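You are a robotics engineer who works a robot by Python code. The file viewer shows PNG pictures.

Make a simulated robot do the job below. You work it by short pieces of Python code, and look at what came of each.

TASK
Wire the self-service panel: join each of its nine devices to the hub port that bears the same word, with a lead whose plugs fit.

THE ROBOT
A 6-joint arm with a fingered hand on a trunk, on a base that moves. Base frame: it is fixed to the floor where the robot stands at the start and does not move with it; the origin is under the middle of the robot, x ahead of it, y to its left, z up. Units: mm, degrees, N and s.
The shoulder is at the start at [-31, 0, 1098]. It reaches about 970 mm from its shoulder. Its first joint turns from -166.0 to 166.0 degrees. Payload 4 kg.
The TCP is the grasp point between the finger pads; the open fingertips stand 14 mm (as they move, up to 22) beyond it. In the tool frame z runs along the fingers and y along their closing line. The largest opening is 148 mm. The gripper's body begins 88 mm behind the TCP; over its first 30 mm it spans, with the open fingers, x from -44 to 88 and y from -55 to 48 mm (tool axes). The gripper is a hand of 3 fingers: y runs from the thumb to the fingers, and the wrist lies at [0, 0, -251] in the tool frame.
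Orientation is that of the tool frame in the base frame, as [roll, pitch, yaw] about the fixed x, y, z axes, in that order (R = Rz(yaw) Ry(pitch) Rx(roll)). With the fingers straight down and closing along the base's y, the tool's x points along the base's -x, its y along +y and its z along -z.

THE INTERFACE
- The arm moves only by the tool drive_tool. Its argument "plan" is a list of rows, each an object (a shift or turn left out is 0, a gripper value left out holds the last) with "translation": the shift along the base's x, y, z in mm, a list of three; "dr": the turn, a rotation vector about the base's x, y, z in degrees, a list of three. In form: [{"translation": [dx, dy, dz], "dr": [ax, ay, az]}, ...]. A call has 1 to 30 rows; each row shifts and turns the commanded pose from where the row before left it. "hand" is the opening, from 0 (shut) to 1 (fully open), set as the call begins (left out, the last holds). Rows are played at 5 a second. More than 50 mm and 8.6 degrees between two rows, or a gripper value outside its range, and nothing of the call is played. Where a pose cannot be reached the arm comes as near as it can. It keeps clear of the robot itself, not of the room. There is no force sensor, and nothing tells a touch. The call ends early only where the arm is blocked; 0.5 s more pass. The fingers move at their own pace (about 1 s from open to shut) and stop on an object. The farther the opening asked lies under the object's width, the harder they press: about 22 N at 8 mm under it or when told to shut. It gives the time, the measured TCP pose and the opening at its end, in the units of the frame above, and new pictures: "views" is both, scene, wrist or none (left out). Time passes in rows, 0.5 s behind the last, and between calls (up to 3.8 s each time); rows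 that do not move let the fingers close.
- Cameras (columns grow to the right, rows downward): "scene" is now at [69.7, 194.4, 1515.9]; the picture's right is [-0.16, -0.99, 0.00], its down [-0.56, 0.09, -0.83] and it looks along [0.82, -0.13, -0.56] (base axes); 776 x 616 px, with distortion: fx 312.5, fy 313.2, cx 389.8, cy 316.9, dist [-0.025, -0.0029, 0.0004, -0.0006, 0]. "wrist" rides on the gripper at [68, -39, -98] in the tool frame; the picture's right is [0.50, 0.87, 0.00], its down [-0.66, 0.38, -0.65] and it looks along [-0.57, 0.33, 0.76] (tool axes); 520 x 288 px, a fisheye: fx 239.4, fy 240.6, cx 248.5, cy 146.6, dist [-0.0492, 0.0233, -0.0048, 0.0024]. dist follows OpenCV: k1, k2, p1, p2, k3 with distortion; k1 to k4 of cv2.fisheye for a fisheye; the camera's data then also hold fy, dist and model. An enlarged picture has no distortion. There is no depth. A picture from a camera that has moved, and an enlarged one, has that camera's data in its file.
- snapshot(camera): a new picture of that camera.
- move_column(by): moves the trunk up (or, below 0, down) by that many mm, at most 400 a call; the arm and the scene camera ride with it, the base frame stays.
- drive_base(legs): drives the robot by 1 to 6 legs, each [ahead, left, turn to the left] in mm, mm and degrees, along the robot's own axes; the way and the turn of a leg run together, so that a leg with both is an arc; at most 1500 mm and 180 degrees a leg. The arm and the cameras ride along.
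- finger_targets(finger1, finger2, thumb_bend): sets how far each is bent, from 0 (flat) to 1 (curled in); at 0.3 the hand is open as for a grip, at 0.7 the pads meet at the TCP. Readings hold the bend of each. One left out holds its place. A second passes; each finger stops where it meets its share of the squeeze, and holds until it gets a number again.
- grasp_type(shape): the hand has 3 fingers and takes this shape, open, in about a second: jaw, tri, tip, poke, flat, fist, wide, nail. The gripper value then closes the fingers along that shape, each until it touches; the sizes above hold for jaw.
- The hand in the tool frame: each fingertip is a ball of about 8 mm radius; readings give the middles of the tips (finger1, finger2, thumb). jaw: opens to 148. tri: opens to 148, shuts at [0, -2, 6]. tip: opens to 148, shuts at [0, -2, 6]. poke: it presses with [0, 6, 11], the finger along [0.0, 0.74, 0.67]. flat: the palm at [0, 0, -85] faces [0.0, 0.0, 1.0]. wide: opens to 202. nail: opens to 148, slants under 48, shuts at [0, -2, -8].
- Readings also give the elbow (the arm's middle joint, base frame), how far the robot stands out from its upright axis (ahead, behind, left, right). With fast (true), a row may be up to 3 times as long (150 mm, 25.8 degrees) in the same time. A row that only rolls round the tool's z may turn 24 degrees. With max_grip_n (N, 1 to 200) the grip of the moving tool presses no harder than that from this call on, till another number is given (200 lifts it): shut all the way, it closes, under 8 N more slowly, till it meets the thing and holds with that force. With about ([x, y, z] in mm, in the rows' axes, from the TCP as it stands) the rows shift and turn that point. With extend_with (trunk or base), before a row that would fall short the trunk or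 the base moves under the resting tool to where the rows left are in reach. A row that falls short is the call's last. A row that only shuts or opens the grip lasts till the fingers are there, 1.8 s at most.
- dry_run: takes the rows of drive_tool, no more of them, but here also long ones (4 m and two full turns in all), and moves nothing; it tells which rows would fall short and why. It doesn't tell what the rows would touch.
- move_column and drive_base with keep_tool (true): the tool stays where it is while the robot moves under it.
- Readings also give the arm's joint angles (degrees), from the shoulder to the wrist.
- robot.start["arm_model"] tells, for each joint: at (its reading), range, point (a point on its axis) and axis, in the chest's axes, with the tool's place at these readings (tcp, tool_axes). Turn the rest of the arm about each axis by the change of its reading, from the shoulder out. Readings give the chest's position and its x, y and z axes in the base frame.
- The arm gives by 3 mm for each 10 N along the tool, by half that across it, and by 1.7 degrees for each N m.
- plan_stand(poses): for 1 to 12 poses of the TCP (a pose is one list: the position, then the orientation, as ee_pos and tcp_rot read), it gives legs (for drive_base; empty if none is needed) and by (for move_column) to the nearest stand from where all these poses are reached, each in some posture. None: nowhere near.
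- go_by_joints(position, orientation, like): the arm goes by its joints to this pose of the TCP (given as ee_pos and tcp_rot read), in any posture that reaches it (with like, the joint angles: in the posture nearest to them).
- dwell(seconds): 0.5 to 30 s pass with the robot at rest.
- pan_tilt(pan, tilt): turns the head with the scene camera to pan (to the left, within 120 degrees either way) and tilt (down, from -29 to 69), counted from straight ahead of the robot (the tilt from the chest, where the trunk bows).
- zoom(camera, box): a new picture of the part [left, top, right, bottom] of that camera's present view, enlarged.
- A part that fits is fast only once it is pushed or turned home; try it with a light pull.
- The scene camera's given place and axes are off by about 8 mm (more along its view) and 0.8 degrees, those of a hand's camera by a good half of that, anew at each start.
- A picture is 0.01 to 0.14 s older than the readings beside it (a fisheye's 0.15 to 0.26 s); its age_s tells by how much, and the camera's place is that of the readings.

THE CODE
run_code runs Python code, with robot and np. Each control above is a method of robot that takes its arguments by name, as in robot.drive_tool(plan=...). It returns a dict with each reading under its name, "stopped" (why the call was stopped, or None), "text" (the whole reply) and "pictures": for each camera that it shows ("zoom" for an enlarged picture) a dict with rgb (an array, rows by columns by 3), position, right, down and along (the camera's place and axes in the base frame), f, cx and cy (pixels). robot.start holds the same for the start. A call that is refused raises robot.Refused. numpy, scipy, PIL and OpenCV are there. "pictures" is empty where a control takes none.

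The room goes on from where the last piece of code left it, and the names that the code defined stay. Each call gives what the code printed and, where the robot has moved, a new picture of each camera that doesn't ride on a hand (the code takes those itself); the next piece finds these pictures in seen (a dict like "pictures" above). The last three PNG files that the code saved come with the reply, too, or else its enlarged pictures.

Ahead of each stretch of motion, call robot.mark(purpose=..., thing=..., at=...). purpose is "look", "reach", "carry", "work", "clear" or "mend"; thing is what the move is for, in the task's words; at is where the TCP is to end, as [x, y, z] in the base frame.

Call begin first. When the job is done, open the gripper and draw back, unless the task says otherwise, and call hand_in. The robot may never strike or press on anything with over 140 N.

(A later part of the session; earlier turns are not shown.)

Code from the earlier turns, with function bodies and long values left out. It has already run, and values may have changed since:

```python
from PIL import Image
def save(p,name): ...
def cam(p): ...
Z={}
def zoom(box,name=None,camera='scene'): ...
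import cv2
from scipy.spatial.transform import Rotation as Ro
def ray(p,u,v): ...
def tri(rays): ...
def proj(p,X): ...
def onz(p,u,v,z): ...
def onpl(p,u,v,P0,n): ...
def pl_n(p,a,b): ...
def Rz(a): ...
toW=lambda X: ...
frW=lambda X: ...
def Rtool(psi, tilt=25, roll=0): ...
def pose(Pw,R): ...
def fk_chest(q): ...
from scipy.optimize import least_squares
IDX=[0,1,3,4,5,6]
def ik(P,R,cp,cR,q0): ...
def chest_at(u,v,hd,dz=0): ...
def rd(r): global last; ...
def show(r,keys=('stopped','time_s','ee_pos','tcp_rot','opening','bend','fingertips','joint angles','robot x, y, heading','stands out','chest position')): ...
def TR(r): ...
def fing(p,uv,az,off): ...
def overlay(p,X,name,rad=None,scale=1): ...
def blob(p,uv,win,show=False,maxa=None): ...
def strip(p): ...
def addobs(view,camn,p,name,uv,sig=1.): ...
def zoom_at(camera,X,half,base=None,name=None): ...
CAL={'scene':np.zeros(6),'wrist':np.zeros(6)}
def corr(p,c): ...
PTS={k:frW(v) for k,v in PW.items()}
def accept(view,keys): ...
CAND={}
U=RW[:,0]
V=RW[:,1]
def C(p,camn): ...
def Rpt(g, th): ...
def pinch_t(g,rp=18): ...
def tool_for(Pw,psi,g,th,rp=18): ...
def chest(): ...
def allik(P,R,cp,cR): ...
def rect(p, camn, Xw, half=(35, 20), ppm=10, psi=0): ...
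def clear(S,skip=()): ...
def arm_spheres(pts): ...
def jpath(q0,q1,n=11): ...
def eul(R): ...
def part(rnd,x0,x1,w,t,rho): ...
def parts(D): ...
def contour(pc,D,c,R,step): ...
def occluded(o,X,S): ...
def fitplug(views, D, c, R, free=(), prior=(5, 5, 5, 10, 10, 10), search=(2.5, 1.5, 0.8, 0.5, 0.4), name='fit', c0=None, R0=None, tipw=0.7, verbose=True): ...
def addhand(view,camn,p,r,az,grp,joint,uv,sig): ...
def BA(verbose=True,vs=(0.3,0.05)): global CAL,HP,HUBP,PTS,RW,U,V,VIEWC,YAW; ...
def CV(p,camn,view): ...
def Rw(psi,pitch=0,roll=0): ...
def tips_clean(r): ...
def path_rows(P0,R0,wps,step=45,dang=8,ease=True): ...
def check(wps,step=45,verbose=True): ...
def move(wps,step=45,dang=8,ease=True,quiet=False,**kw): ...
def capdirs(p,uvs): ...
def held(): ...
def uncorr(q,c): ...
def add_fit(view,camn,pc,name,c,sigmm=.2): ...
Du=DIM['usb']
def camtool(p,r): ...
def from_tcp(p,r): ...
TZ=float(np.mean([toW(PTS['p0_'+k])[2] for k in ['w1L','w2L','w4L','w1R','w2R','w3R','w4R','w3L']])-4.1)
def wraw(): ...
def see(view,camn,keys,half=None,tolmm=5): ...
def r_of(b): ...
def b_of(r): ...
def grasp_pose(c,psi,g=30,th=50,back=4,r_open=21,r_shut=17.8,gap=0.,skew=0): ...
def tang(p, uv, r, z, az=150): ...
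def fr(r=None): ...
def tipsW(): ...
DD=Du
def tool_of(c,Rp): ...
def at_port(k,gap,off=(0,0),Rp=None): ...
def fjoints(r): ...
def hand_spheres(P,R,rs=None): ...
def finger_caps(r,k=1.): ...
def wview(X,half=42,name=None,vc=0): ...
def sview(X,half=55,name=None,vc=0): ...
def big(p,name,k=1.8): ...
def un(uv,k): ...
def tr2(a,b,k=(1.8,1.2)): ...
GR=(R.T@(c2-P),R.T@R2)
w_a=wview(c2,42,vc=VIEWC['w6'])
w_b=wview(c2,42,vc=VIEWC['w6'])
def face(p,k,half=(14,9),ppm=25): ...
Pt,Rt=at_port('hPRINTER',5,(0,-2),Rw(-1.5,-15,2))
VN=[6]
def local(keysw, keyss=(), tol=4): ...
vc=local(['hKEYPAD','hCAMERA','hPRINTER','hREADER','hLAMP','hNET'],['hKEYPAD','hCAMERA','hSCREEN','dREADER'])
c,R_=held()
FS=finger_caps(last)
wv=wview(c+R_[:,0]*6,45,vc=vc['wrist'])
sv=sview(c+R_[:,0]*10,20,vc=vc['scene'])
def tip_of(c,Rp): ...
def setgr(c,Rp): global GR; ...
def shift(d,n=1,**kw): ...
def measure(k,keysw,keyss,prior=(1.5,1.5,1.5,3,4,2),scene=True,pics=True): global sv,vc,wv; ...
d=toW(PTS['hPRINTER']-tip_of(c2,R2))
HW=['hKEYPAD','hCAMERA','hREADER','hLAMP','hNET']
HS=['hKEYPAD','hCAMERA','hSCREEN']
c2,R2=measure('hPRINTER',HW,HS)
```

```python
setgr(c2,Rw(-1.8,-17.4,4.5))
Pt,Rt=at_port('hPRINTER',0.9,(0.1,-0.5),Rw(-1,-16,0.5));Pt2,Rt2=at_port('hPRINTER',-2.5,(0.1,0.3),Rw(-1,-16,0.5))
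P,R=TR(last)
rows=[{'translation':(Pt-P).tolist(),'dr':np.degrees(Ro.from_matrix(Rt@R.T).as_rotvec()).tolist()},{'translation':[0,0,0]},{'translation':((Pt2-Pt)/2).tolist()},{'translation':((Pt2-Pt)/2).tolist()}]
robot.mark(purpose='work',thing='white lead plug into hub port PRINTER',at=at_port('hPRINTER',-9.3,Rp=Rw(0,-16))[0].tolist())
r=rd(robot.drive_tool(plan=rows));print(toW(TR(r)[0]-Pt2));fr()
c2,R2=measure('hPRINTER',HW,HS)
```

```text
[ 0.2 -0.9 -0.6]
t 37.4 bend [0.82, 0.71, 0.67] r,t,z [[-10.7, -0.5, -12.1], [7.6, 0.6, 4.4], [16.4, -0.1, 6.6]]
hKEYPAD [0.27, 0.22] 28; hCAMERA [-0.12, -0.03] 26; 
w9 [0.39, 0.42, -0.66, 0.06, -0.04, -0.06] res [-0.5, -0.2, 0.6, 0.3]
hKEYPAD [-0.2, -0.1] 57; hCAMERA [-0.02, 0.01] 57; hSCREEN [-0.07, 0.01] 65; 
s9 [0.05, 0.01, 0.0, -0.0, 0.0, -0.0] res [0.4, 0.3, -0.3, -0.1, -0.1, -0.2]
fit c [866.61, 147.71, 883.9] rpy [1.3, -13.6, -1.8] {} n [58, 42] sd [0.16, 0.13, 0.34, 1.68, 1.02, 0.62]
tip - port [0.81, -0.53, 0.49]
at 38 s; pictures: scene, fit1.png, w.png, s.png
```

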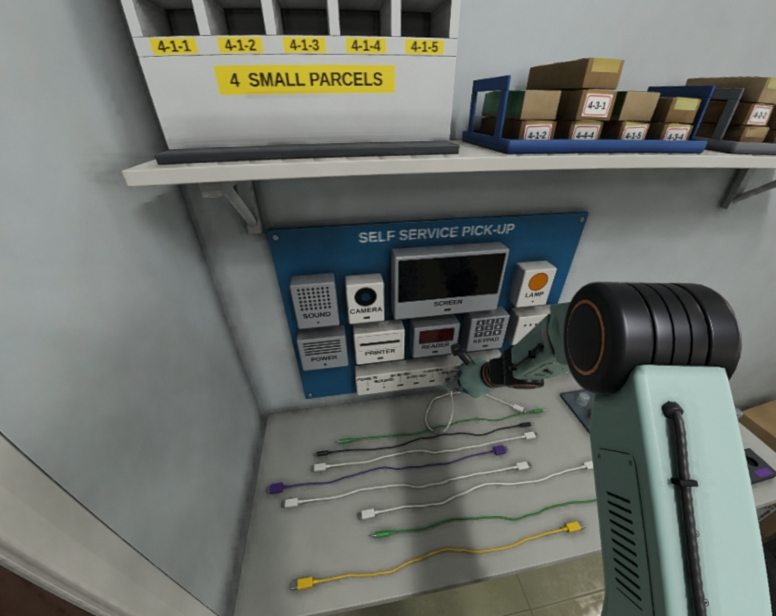

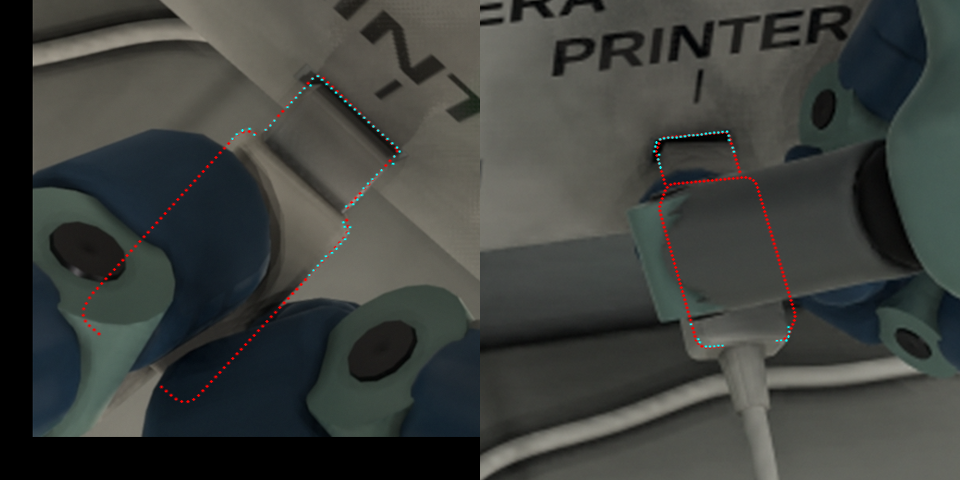

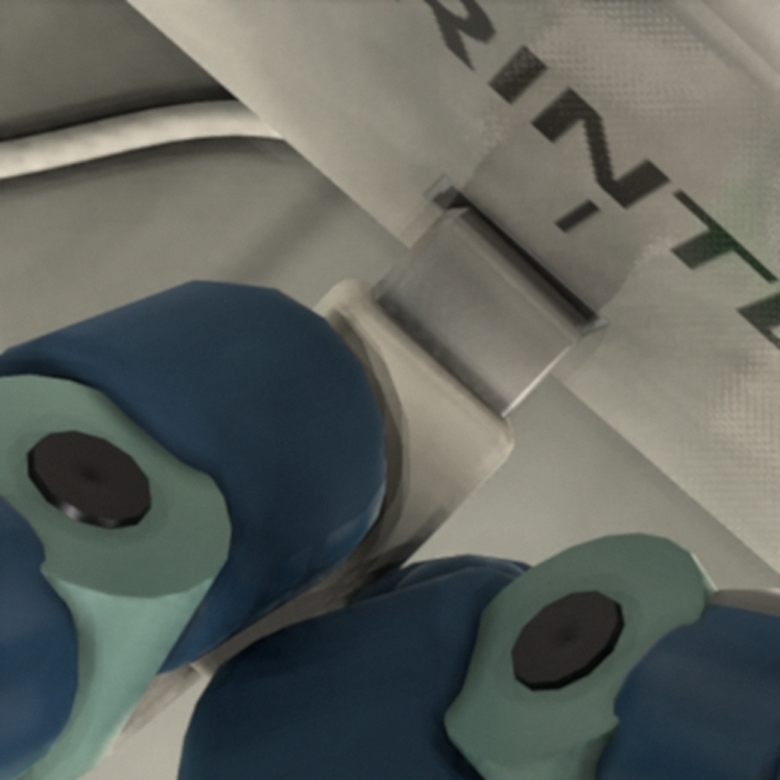

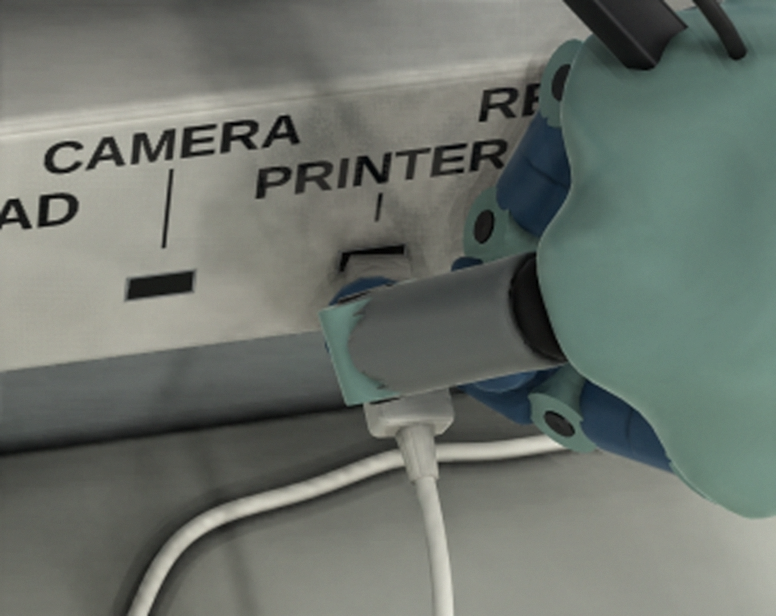

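```python
wv=wview(PTS['hPRINTER']-U*4,22,vc=vc['wrist']);big(wv,'w',1.5);sv=sview(PTS['hPRINTER']-U*18,12,vc=vc['scene']);big(sv,'s',1.2)
print(wv['f'],sv['f'])
```

```text
1939.8 4256.5
at 38 s; pictures: w.png, s.png
```

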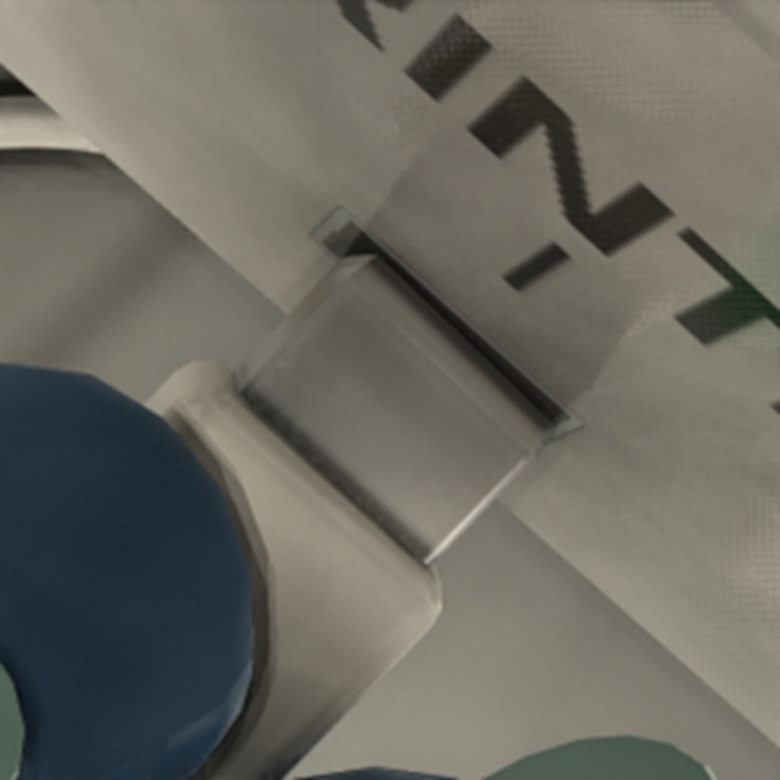

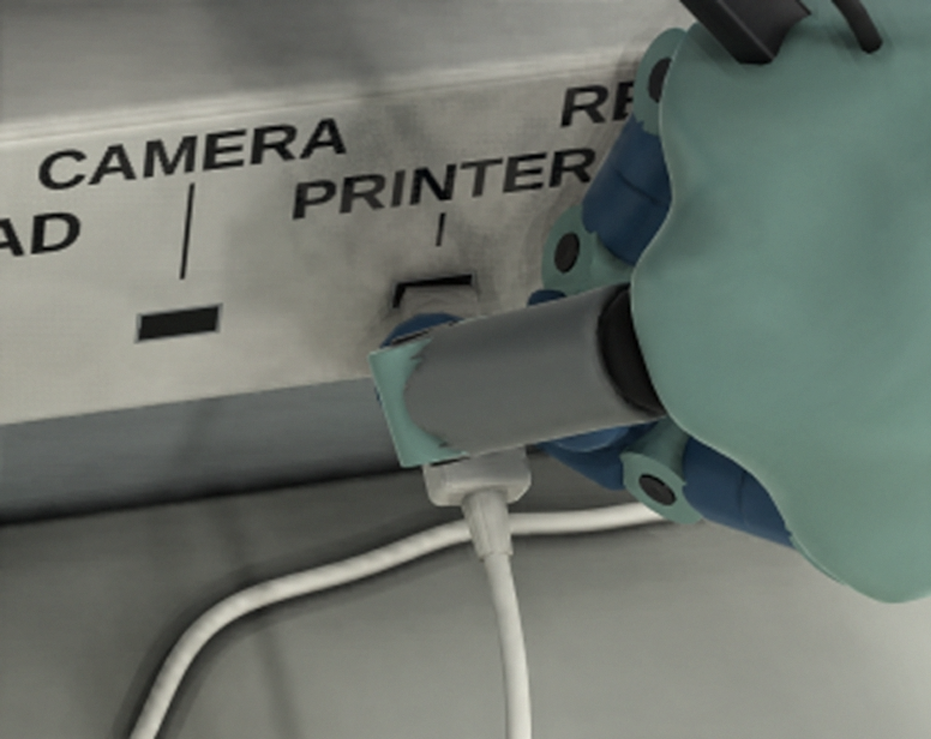

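```python
k='hPRINTER'
def onface(p,uv,k_,du=0): return np.round(toW(onpl(p,*un(uv,k_),PTS[k]+U*du,U)-PTS[k]),2).tolist()
for uv in [(340,205),(311,233),(582,424),(375,254),(345,258),(543,430)]: print('w',uv,onface(wv,uv,1.5),onface(wv,uv,1.5,-.5))
for uv in [(397,283),(471,274),(405,289),(470,284)]: print('s',uv,onface(sv,uv,1.2),onface(sv,uv,1.2,-.5))
for a,b in [((375,254),(405,289)),((543,430),(470,284))]:
    X,e=tri([ray(wv,*un(a,1.5)),ray(sv,*un(b,1.2))]);print(toW(X-PTS[k]),e)
o,d=ray(sv,*un((494,549),1.2));T=PTS[k]+frW([-.3,-.8,0]);
for t in np.arange(840,880,.05):
    pass
ts=np.linspace(700,1000,6000);X=o+np.outer(ts,d);e=np.abs(np.linalg.norm(X-T,axis=1)-46.6)
for i in np.where((e[1:-1]<e[:-2])&(e[1:-1]<e[2:]))[0]: dd=toW(T-X[i+1]);print(dd,np.degrees(np.arctan2(dd[2],dd[0])),np.degrees(np.arctan2(dd[1],dd[0])))
```

```text
w (340, 205) [0.0, 7.14, 3.87] [-0.5, 7.18, 5.51]
w (311, 233) [0.0, 7.15, -2.41] [-0.5, 7.19, -0.69]
w (582, 424) [0.0, -7.33, 3.77] [-0.5, -7.09, 5.41]
w (375, 254) [0.0, 4.51, 1.9] [-0.5, 4.59, 3.56]
w (345, 258) [0.0, 5.26, -1.75] [-0.5, 5.33, -0.04]
w (543, 430) [-0.0, -6.78, -1.07] [-0.5, -6.55, 0.64]
s (397, 283) [-0.0, 6.21, 2.71] [-0.5, 6.43, 3.25]
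s (471, 274) [-0.0, -6.69, 2.6] [-0.5, -6.47, 3.15]
s (405, 289) [-0.0, 4.65, 1.02] [-0.5, 4.87, 1.57]
s (470, 284) [-0.0, -6.78, 0.23] [-0.5, -6.55, 0.77]
[0.4 4.5 0.6] [np.float64(0.017204245640235896), np.float64(0.01720424564028778)]
[-0.6 -6.5  0.8] [np.float64(0.00013965915862425006), np.float64(0.00013965915856029387)]
[44.6 -3.5 13.1] 16.427962809607944 -4.437184169870386
[22.   7.2 40.4] 61.47091718429698 18.16411944424585
at 38 s; pictures: none, as the robot has not moved
```

```python
Rp=Rw(-4.5,-16.4,0);T=PTS[k]+frW([-.3,-1.0,-.8]);setgr(T-Rp[:,0]*23.1,Rp)
P,R=TR(last)
Pt,Rt=at_port(k,0.9,(0.1,-0.3),Rw(-1.5,-16,0));Pt2,Rt2=at_port(k,-2.8,(0.1,0.5),Rw(-1.5,-16,0))
rows=[{'translation':(Pt-P).tolist(),'dr':np.degrees(Ro.from_matrix(Rt@R.T).as_rotvec()).tolist()},{'translation':[0,0,0]},{'translation':((Pt2-Pt)/2).tolist()},{'translation':((Pt2-Pt)/2).tolist()}]
r=rd(robot.drive_tool(plan=rows));print(toW(TR(r)[0]-Pt2));fr()
def peek(k):
    global wv,sv
    wv=wview(PTS[k]-U*10,36);big(wv,'w',1.5);sv=sview(PTS[k]-U*18,12);big(sv,'s',1.2)
peek(k)
```

```text
[-1.1 -0.6  0.6]
t 38.8 bend [0.82, 0.7, 0.67] r,t,z [[-10.7, -0.5, -12.1], [7.6, 0.6, 4.4], [16.4, -0.1, 6.6]]
at 39 s; pictures: scene, w.png, s.png
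```

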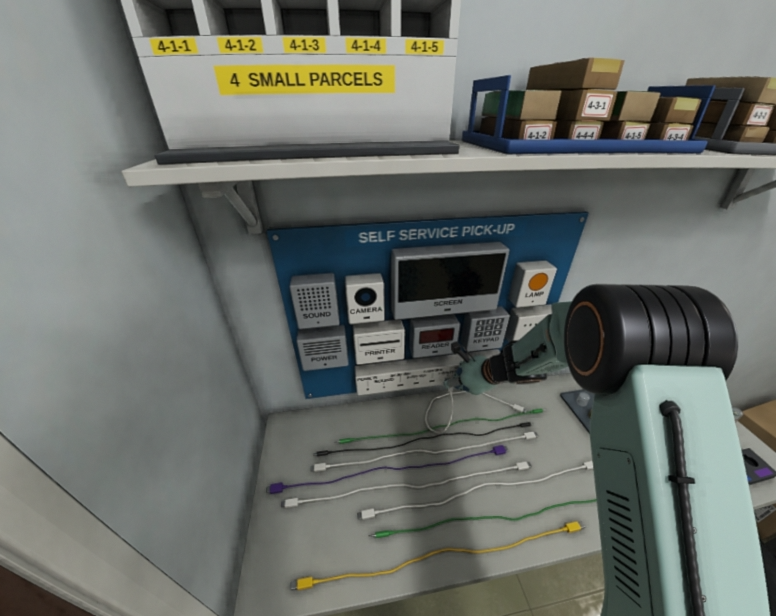

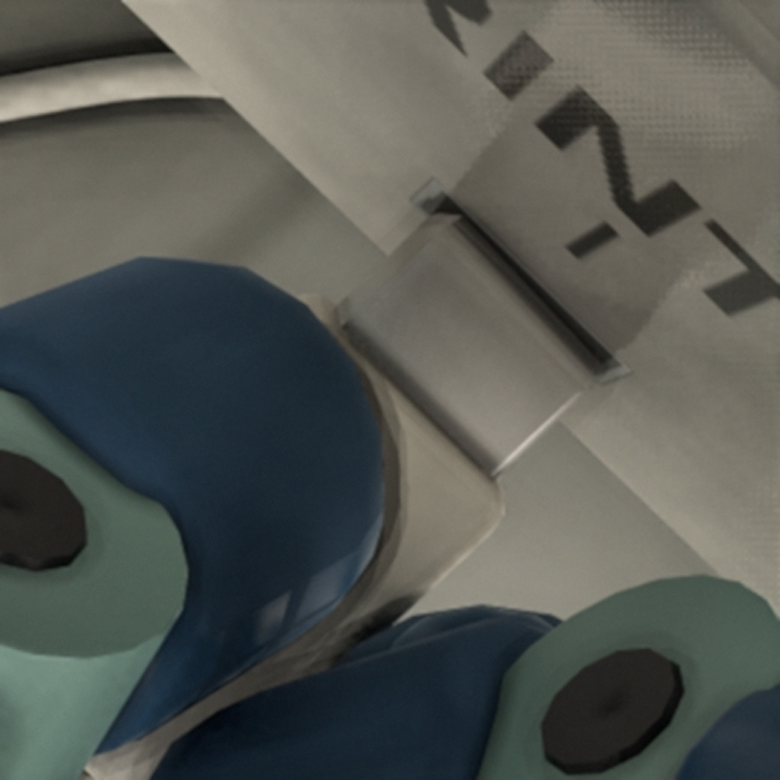

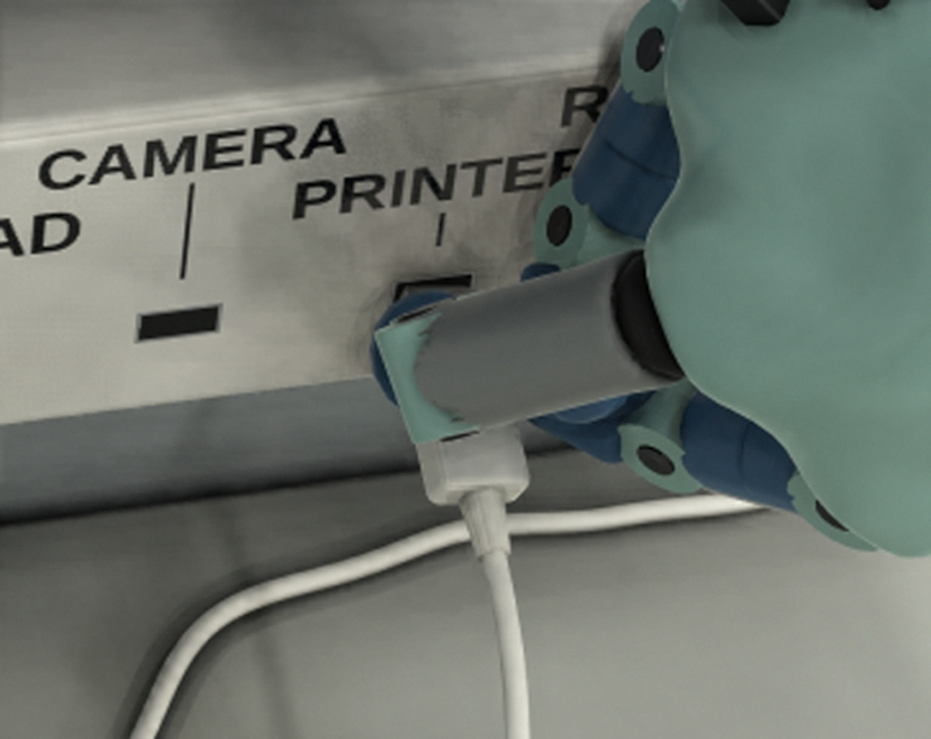

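```python
Rp=Rw(-4.5,-16.4,0);T=PTS[k]+frW([-.3,-1.0,-.8]);setgr(T-Rp[:,0]*23.1,Rp)
shift([-4,0,-1.2],2);fr()
c2,R2=measure(k,HW,HS,prior=(2,2,2,3,5,3))
```

```text
asked [-4.0, 0.0, -1.2] got [-3.2, 1.02, -1.0] None
t 39.7 bend [0.82, 0.7, 0.67] r,t,z [[-10.7, -0.5, -12.1], [7.6, 0.6, 4.4], [16.4, -0.1, 6.6]]
hKEYPAD [-1.58, 1.12] 27; hCAMERA [-1.55, 1.1] 24; 
w10 [0.87, -0.62, -0.02, 0.17, 0.24, 0.14] res [0.0, 0.0, 0.2, -0.1]
hKEYPAD [-0.04, -0.1] 57; hCAMERA [0.07, 0.01] 57; hSCREEN [0.05, 0.01] 65; 
s10 [-0.01, 0.01, 0.0, -0.0, -0.0, 0.0] res [0.2, 0.3, -0.2, -0.1, -0.1, -0.1]
fit c [862.66, 148.37, 881.21] rpy [1.3, -20.1, -2.3] {} n [30, 56] sd [0.4, 0.23, 0.53, 2.07, 1.22, 0.97]
tip - port [-3.9, -0.05, 0.3]
at 40 s; pictures: scene, fit1.png, w.png, s.png
```

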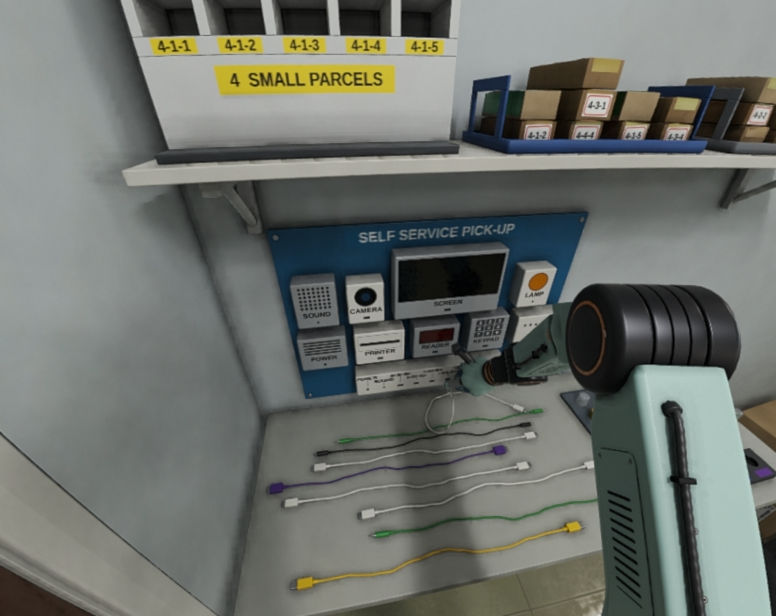

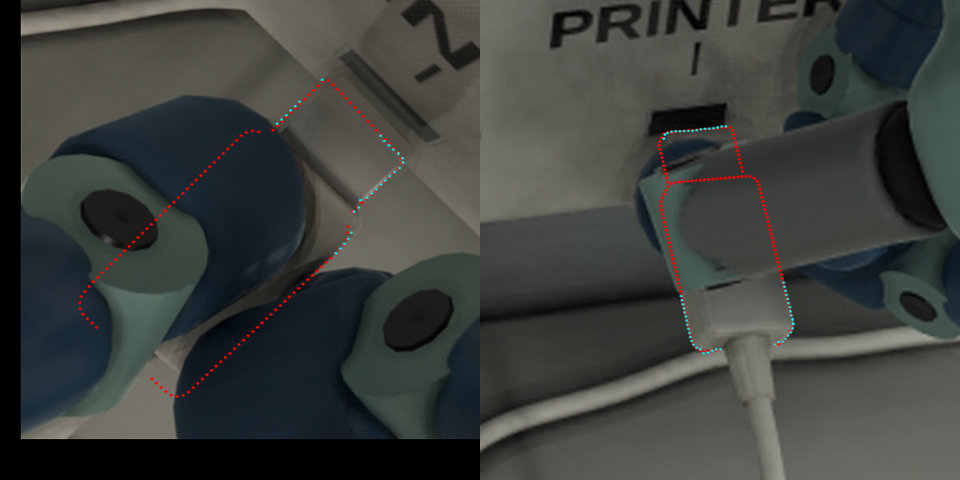

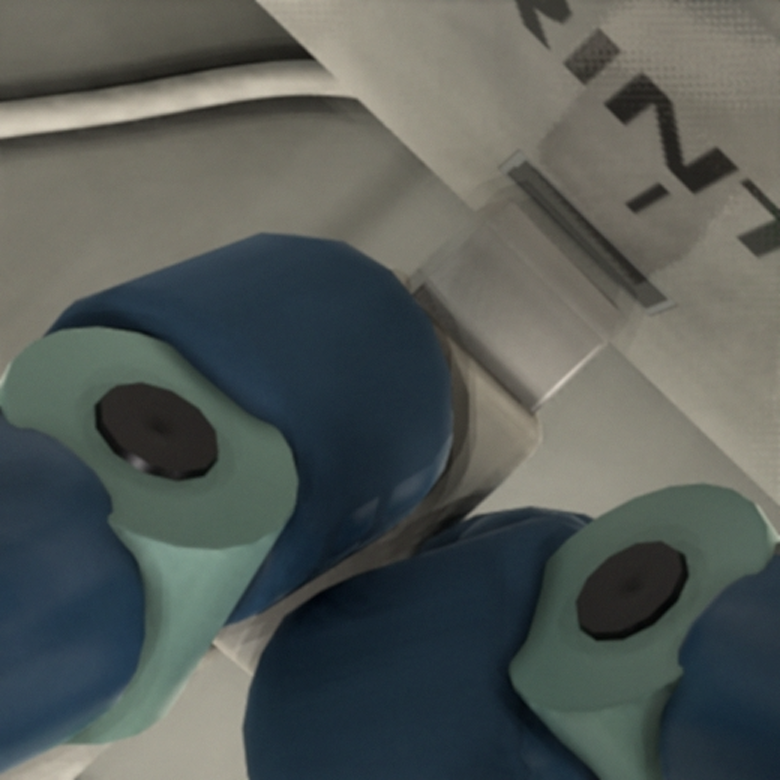

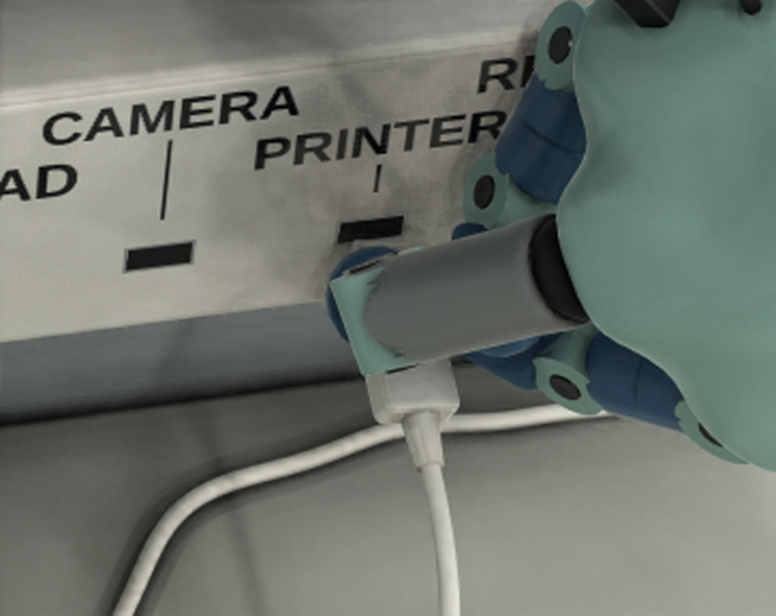

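```python
setgr(c2,R2)
shift([6.3,0,0.2],3);fr();peek(k)
```

```text
asked [6.3, 0.0, 0.2] got [6.55, 0.21, -0.4] None
t 40.7 bend [0.82, 0.7, 0.67] r,t,z [[-10.7, -0.5, -12.1], [7.6, 0.6, 4.4], [16.4, -0.1, 6.6]]
at 41 s; pictures: scene, w.png, s.png
```

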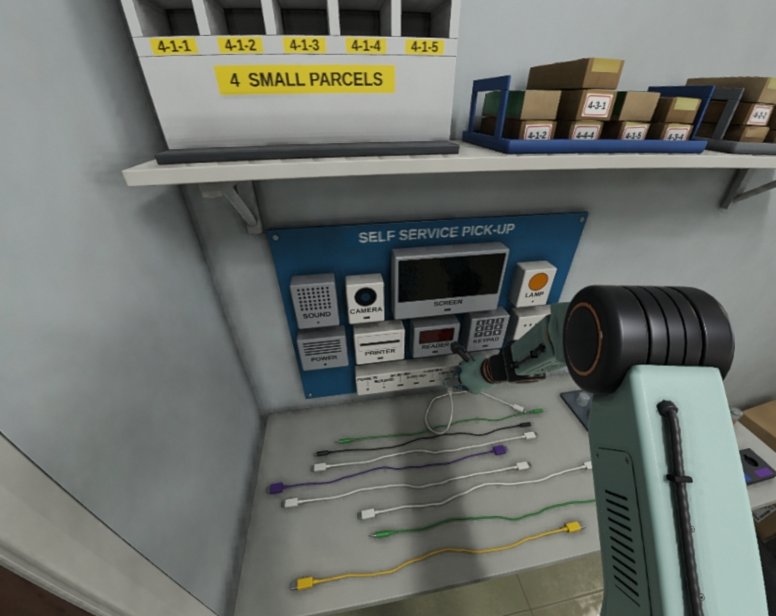

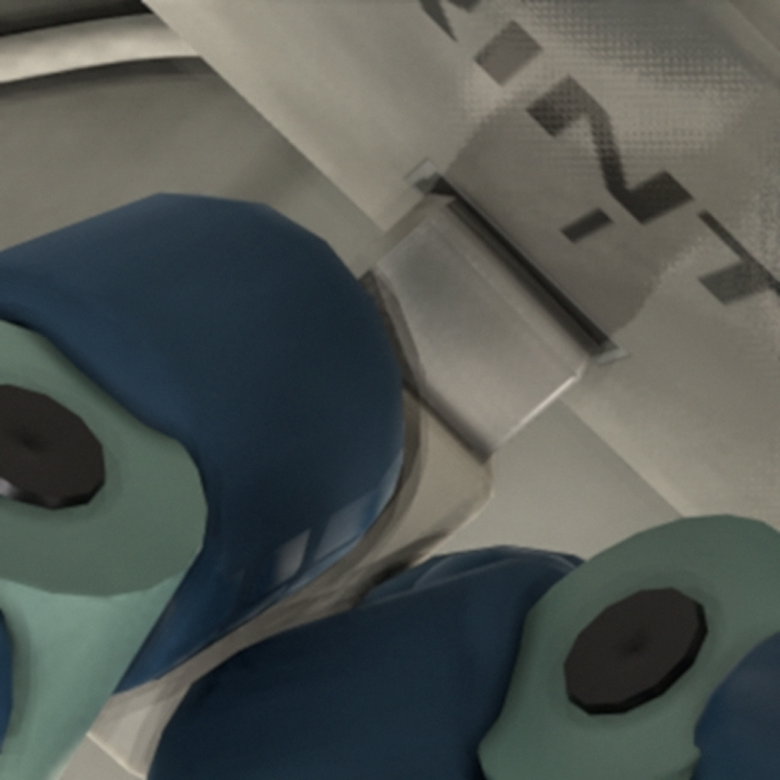

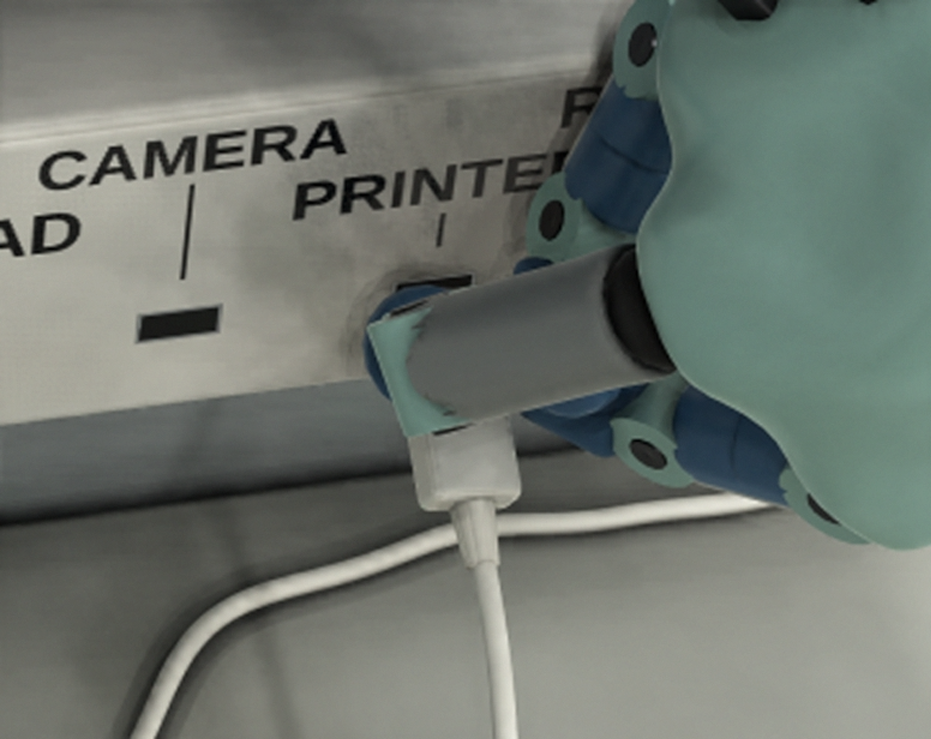

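```python
def topview(name='top',box=(470,950,-260,680),ppm=1.15,z=None):
    sb=robot.snapshot(camera='scene')['pictures']['scene'];sc=C(sb,'scene');z=TZ+3 if z is None else z
    a,b=np.meshgrid(np.arange(box[3],box[2],-1/ppm),np.arange(box[1],box[0],-1/ppm));X=frW(np.c_[b.ravel(),a.ravel(),np.full(a.size,z)])
    uv=proj(sc,X);lo=np.maximum(uv.min(0),0);hi=np.minimum(uv.max(0),[776,616]);p=C(zoom([lo[0],lo[1],hi[0],hi[1]]),'scene');uv=proj(p,X).astype(np.float32)
    im=cv2.remap(p['rgb'],uv[:,0].reshape(a.shape),uv[:,1].reshape(a.shape),cv2.INTER_CUBIC);im=np.ascontiguousarray(np.clip(im*1.25,0,255).astype(np.uint8))
    st=100 if ppm<2 else 50 if ppm<5 else 20
    for v in range(int(np.ceil(box[2]/st))*st,int(box[3]),st):
        x=int((box[3]-v)*ppm);cv2.line(im,(x,0),(x,8),(255,255,0));cv2.putText(im,str(v),(x-12,20),0,.4,(255,255,0))
        for u in range(int(np.ceil(box[0]/st))*st,int(box[1]),st): cv2.circle(im,(x,int((box[1]-u)*ppm)),1,(255,0,0),-1)
    for u in range(int(np.ceil(box[0]/st))*st,int(box[1]),st): cv2.putText(im,str(u),(2,int((box[1]-u)*ppm)+4),0,.4,(255,255,0))
    Image.fromarray(im).save(name+'.png');return im
topview();
```

```text
at 41 s; pictures: top.png
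```

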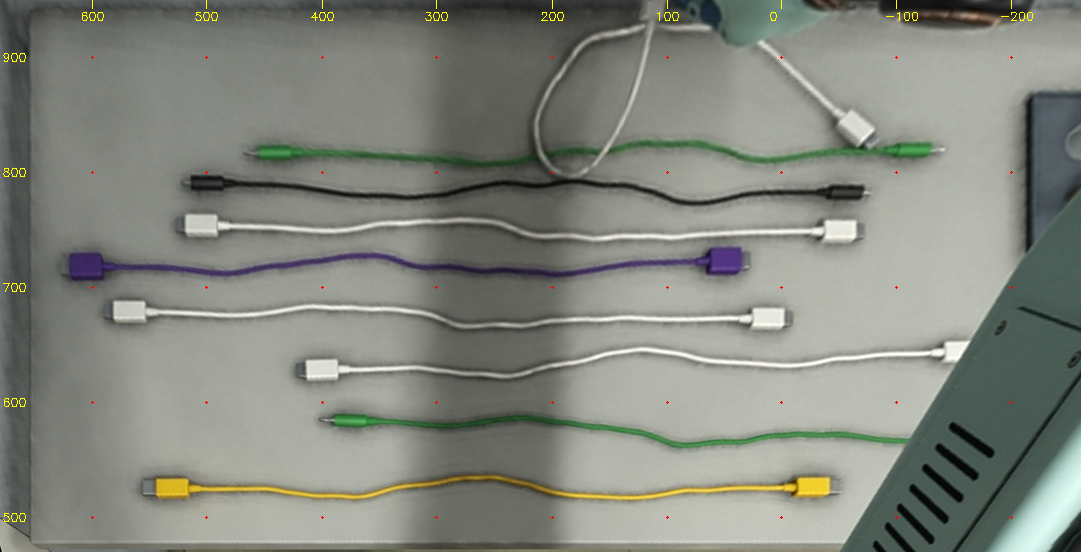

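```python
Rp=Rw(-3,-21,0);T=PTS[k]+frW([-.5,-0.8,-.6]);setgr(T-Rp[:,0]*23.1,Rp)
P,R=TR(last);print('tips in plug',(np.array(last['fingertips'])@R.T+P-held()[0])@Rp)
end=tool_of(frW([850,522,TZ+11]),Rw(80,-8,-20))
wps=[(P+frW([-30,0,0]),R),tool_of(frW([810,300,890]),Rw(35,-20,-12)),tool_of(frW([835,480,850]),Rw(72,-14,-20)),tool_of(frW([850,522,TZ+30]),Rw(80,-10,-20)),end]
check(wps);print(toW(end[0]),end[1].T@[0,0,-1], toW(np.array(last['fingertips'])@end[1].T+end[0])-[0,0,TZ])
```

```text
tips in plug [[  0.1 -12.2  24.3]
 [  9.4 -14.7   7.9]
 [  9.9   5.6  12.9]]
rows 13 ikerr 2.5 clear {'hub': -1.8, 'low': -1.8, 'up': 13.5, 'table': 14.3} qend [ -18.   59.   58. -154.  -45.  172.] max dq [ 4.  8. 12.  7.  5.  6.] min|q5| 29
[857.5 531.6 809.8] [-0.4 -0.1  0.9] [[852.5 517.8  37.7]
 [862.3 527.5  24.7]
 [841.9 531.9  22.5]]
at 41 s; pictures: none, as the robot has not moved
```

```python
def tp(Pw,psi,th=50,g=30): return tool_for(Pw,psi,g,th,13)
end=tp([853,530,TZ+19],78)
wps=[(P+frW([-30,0,0]),R),tp([815,300,895],32,46),tp([835,485,860],70,48),tp([853,530,TZ+40],78),end]
check(wps[1:])
robot.mark(purpose='mend',thing='white lead plug, laid down to grip anew',at=end[0].tolist())
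move(wps,step=38);fr()
c=frW([851,520,TZ+8]);wv=wview(c,50,'w');sv=sview(c,35,'s')
```

```text
rows 14 ikerr 0.0 clear {'hub': -1.8, 'low': 15.0, 'table': 8.9} qend [ -11.   59.   72. -106.  -45.  116.] max dq [ 3.  8. 10.  8.  4. 14.] min|q5| 27
t 44.2 at [851.7 529.9 807.2] err [-1.2  0.3  0.4] [0.09, 0.13, 0.2] q [ -11.   59.   72. -106.  -45.  116.] bend [0.82, 0.71, 0.7]
t 44.2 bend [0.82, 0.71, 0.7] r,t,z [[-10.7, -0.5, -12.1], [8.0, 1.6, 3.5], [10.4, -0.0, 7.0]]
at 44 s; pictures: scene, w.png, s.png
```

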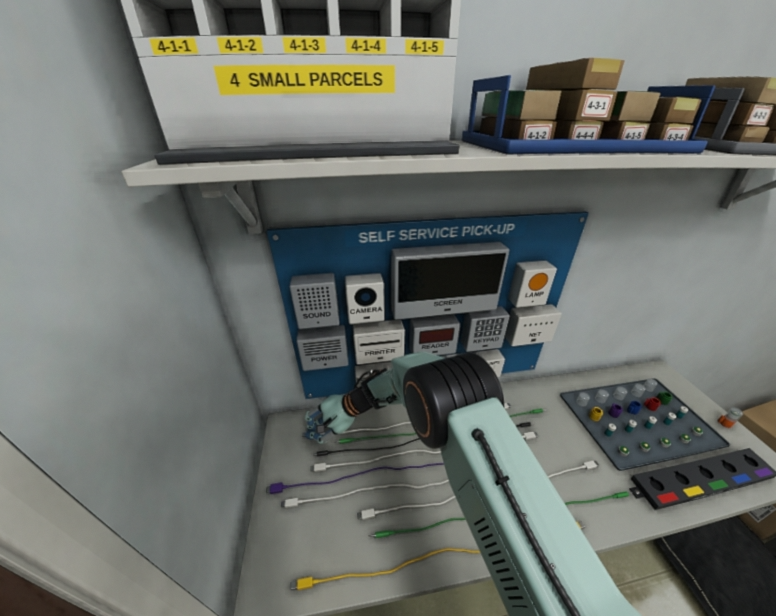

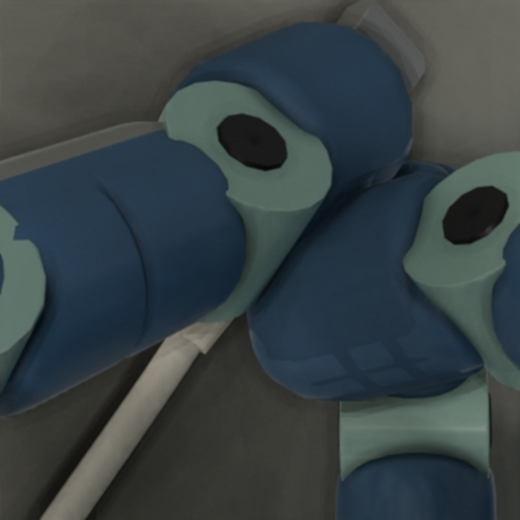

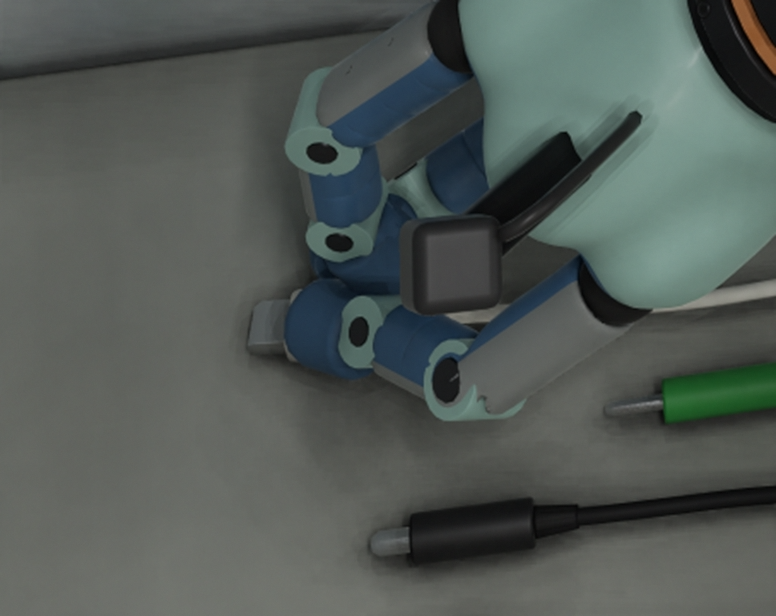

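```python
w0=tp([815,510,TZ+68],76)
move([w0],step=30)
r=rd(robot.grasp_type(shape='nail'));fr();print(r['opening'],r['shape'])
r=rd(robot.drive_tool(plan=[{'translation':frW([5,1,-5]).tolist()}]*5,hand=28/148));fr();print(r['opening'])
P,R=TR(last);sv=sview(P,42,'s');zoom([110,20,378,288],'w','wrist');
```

```text
t 45.3 at [815.5 508.1 856.3] err [ 0.6 -1.5  0.5] [-0.09, -0.39, -0.23] q [ -11.   48.   88. -100.  -43.  109.] bend [0.82, 0.71, 0.7]
t 46.2 bend [0.31, 0.32, 0.32] r,t,z [[78.6, -0.2, 7.1], [79.0, 0.7, 7.2], [82.6, -0.0, 5.9]]
138.6 nail
t 47.7 bend [0.6, 0.6, 0.49] r,t,z [[32.8, 0.1, -5.6], [32.3, -0.1, -6.4], [46.6, -0.2, 5.8]]
64.7
at 48 s; pictures: scene, s.png, w.png
```

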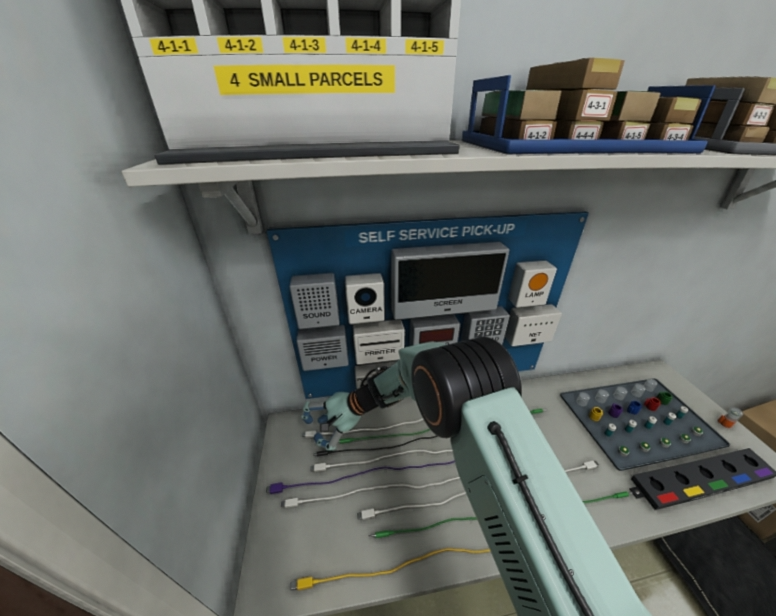

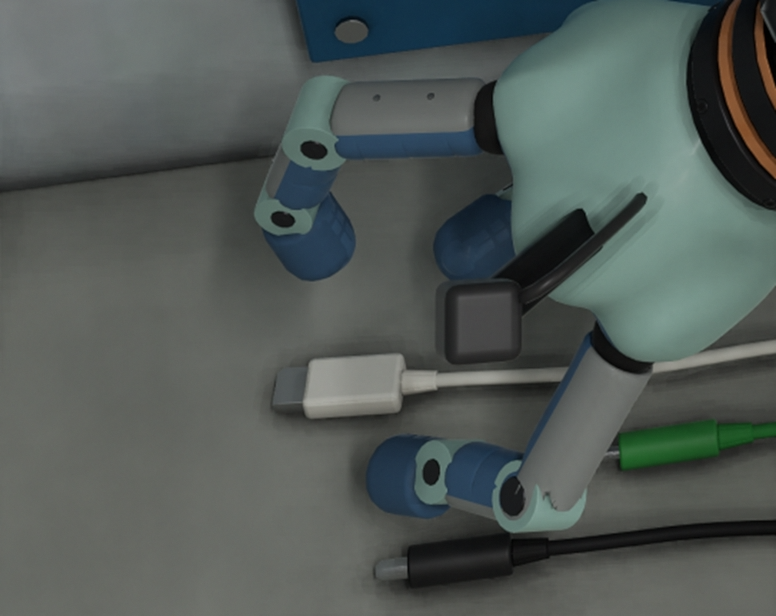

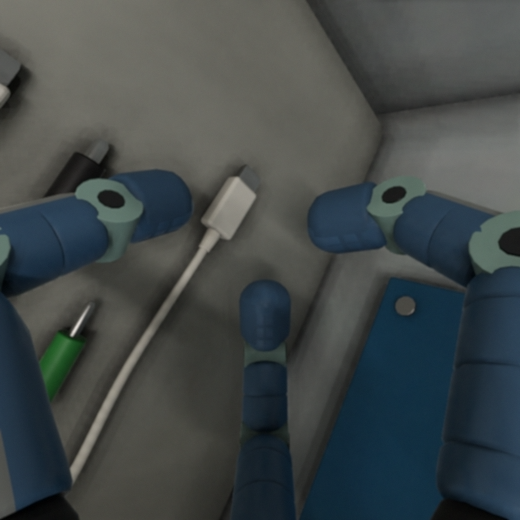

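```python
c=frW([851,520,TZ+4.1]);wv=wview(c,42);sv=sview(c,40);FS=finger_caps(last)
o,d=ray(C(from_tcp(Z['w'],last),'wrist'),229,207);c=o+d*(TZ+4.1-o[2])/d[2];print(toW(c));wv=wview(c,42)
c,R_,_=fitplug([(wv,FS)],Du,c,Rw(86),prior=(5,5,.3,.3,.3,8),name='fit1')
fitplug([(sv,FS)],Du,c,R_,prior=(5,5,.3,.3,.3,8),name=None)
fitplug([(wv,FS)],Du,c,R_,prior=(5,5,5,.3,.3,8),name=None)
r=rd(robot.dwell(seconds=1.0));fr();print(r['opening'])
P,R=TR(last);sv=sview(P,42,'s');zoom([140,40,360,260],'w','wrist');
```

```text
[851.  530.7 783. ]
fit c [851.39, 530.41, 783.37] rpy [-0.1, -0.0, 85.2] {} n [114] sd [0.17, 0.08, 0.23, 0.29, 0.29, 0.29]
fit c [851.02, 530.86, 783.38] rpy [-0.2, -0.0, 84.8] {} n [142] sd [0.24, 0.09, 0.3, 0.3, 0.3, 0.5]
fit c [850.93, 530.16, 784.05] rpy [-0.2, -0.0, 85.0] {} n [117] sd [0.25, 0.1, 0.34, 0.29, 0.29, 0.29]
t 49.3 bend [0.67, 0.67, 0.56] r,t,z [[21.9, -0.3, -7.7], [21.8, 0.1, -8.1], [22.0, -0.4, -7.5]]
28.7
at 49 s; pictures: scene, fit1.png, s.png, w.png
```

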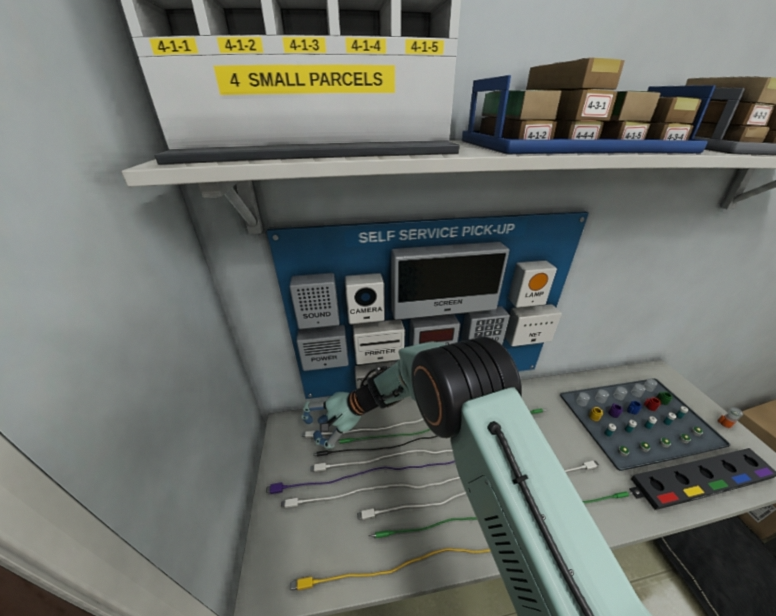

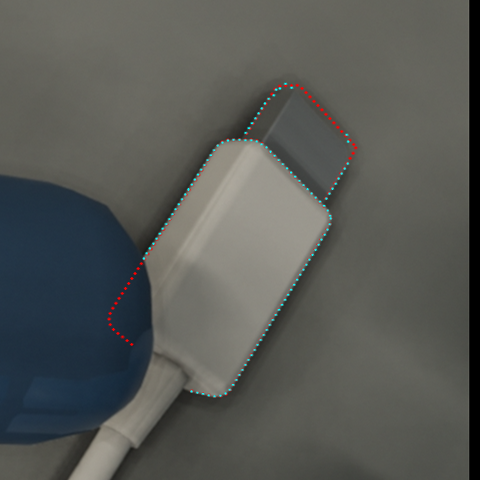

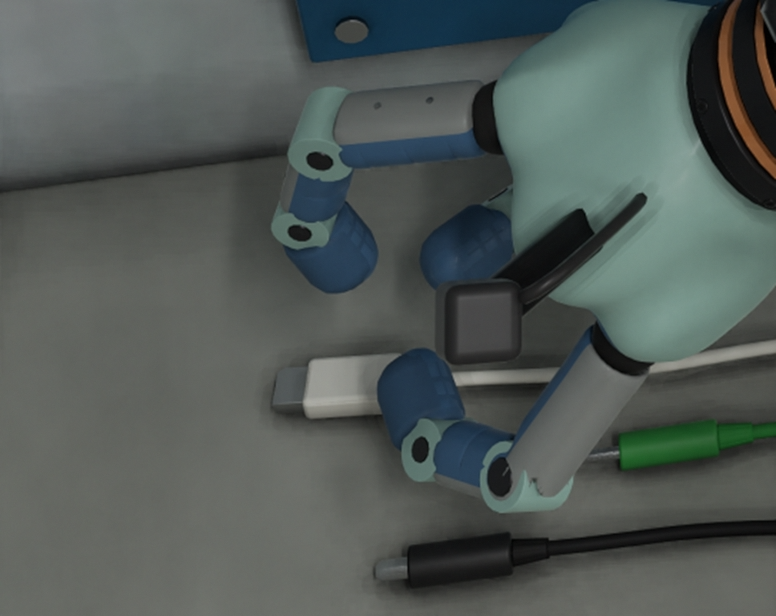

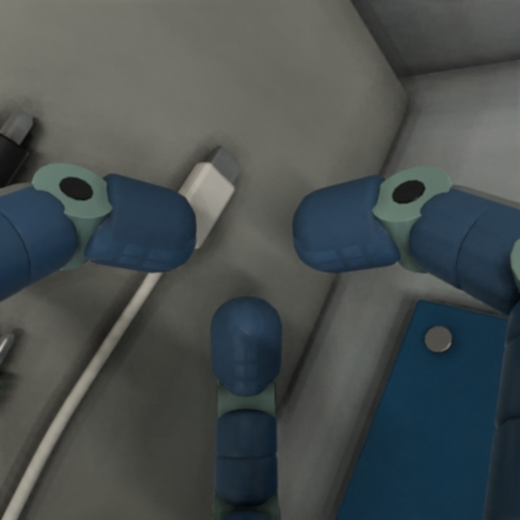

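```python
topview();
def chest_low(dz,bow=0):
    cp,cR=chest();return cp+[0,0,dz],cR@Ro.from_euler('y',bow,degrees=True).as_matrix()
T={k:([868,*toW(PTS[k])[1:]],0) for k in ['hPOWER','hKEYPAD','hCAMERA','hNET','dPOWER','dREADER','dNET','dSOUND','dSCREEN','dLAMP']}
T.update({'w1L':([851,526,790],75),'w1R':([844,-38,790],-80),'pL':([715,596,790],90),'pR':([719,56,790],-90),'yL':([524,522,790],90),'yR':([523,-17,790],-90),'g2R':([584,-180,790],-90)})
for dz in (-180,):
  cp,cR=chest_low(dz)
  for k,(Pw,psi) in T.items():
    print(k,[np.round(q[IDX]).astype(int).tolist() for q in allik(*tool_for(Pw,psi,-90,44),cp,cR)])
```

```text
hPOWER [[-18, 18, 97, -49, 20, -121], [-18, 18, 97, 131, -20, 59]]
hKEYPAD [[-2, 14, 102, -14, 11, -165]]
hCAMERA [[3, 14, 103, 10, 11, 169]]
hNET [[24, 20, 94, 51, 24, 117], [24, 20, 94, -129, -24, -63]]
dPOWER [[-30, 19, 78, -38, 41, -130], [-30, 19, 78, 142, -41, 50]]
dREADER []
dNET [[35, 22, 73, 39, 44, 128], [35, 22, 73, -141, -44, -52]]
dSOUND [[-31, 20, 55, -29, 60, -144], [-31, 20, 55, 151, -60, 36]]
dSCREEN []
dLAMP [[32, 20, 56, 29, 59, 144], [32, 20, 56, -151, -59, -36]]
w1L [[-14, 39, 75, 53, 46, 84], [-14, 39, 75, -127, -46, -96]]
w1R [[9, 38, 77, -53, 54, -75], [9, 38, 77, 127, -54, 105]]
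pL [[-23, 31, 93, 58, 44, 71], [-23, 31, 93, -122, -44, -109]]
pR [[-1, 25, 102, -54, 60, -52], [-1, 25, 102, 126, -60, 128]]
yL [[-24, 9, 135, 80, 36, 44], [-24, 9, 135, -100, -36, -136]]
yR [[11, 5, 140, -71, 44, -39], [11, 5, 140, 109, -44, 141]]
g2R [[32, 18, 118, -73, 34, -57], [32, 18, 118, 107, -34, 123]]
at 49 s; pictures: top.png
```

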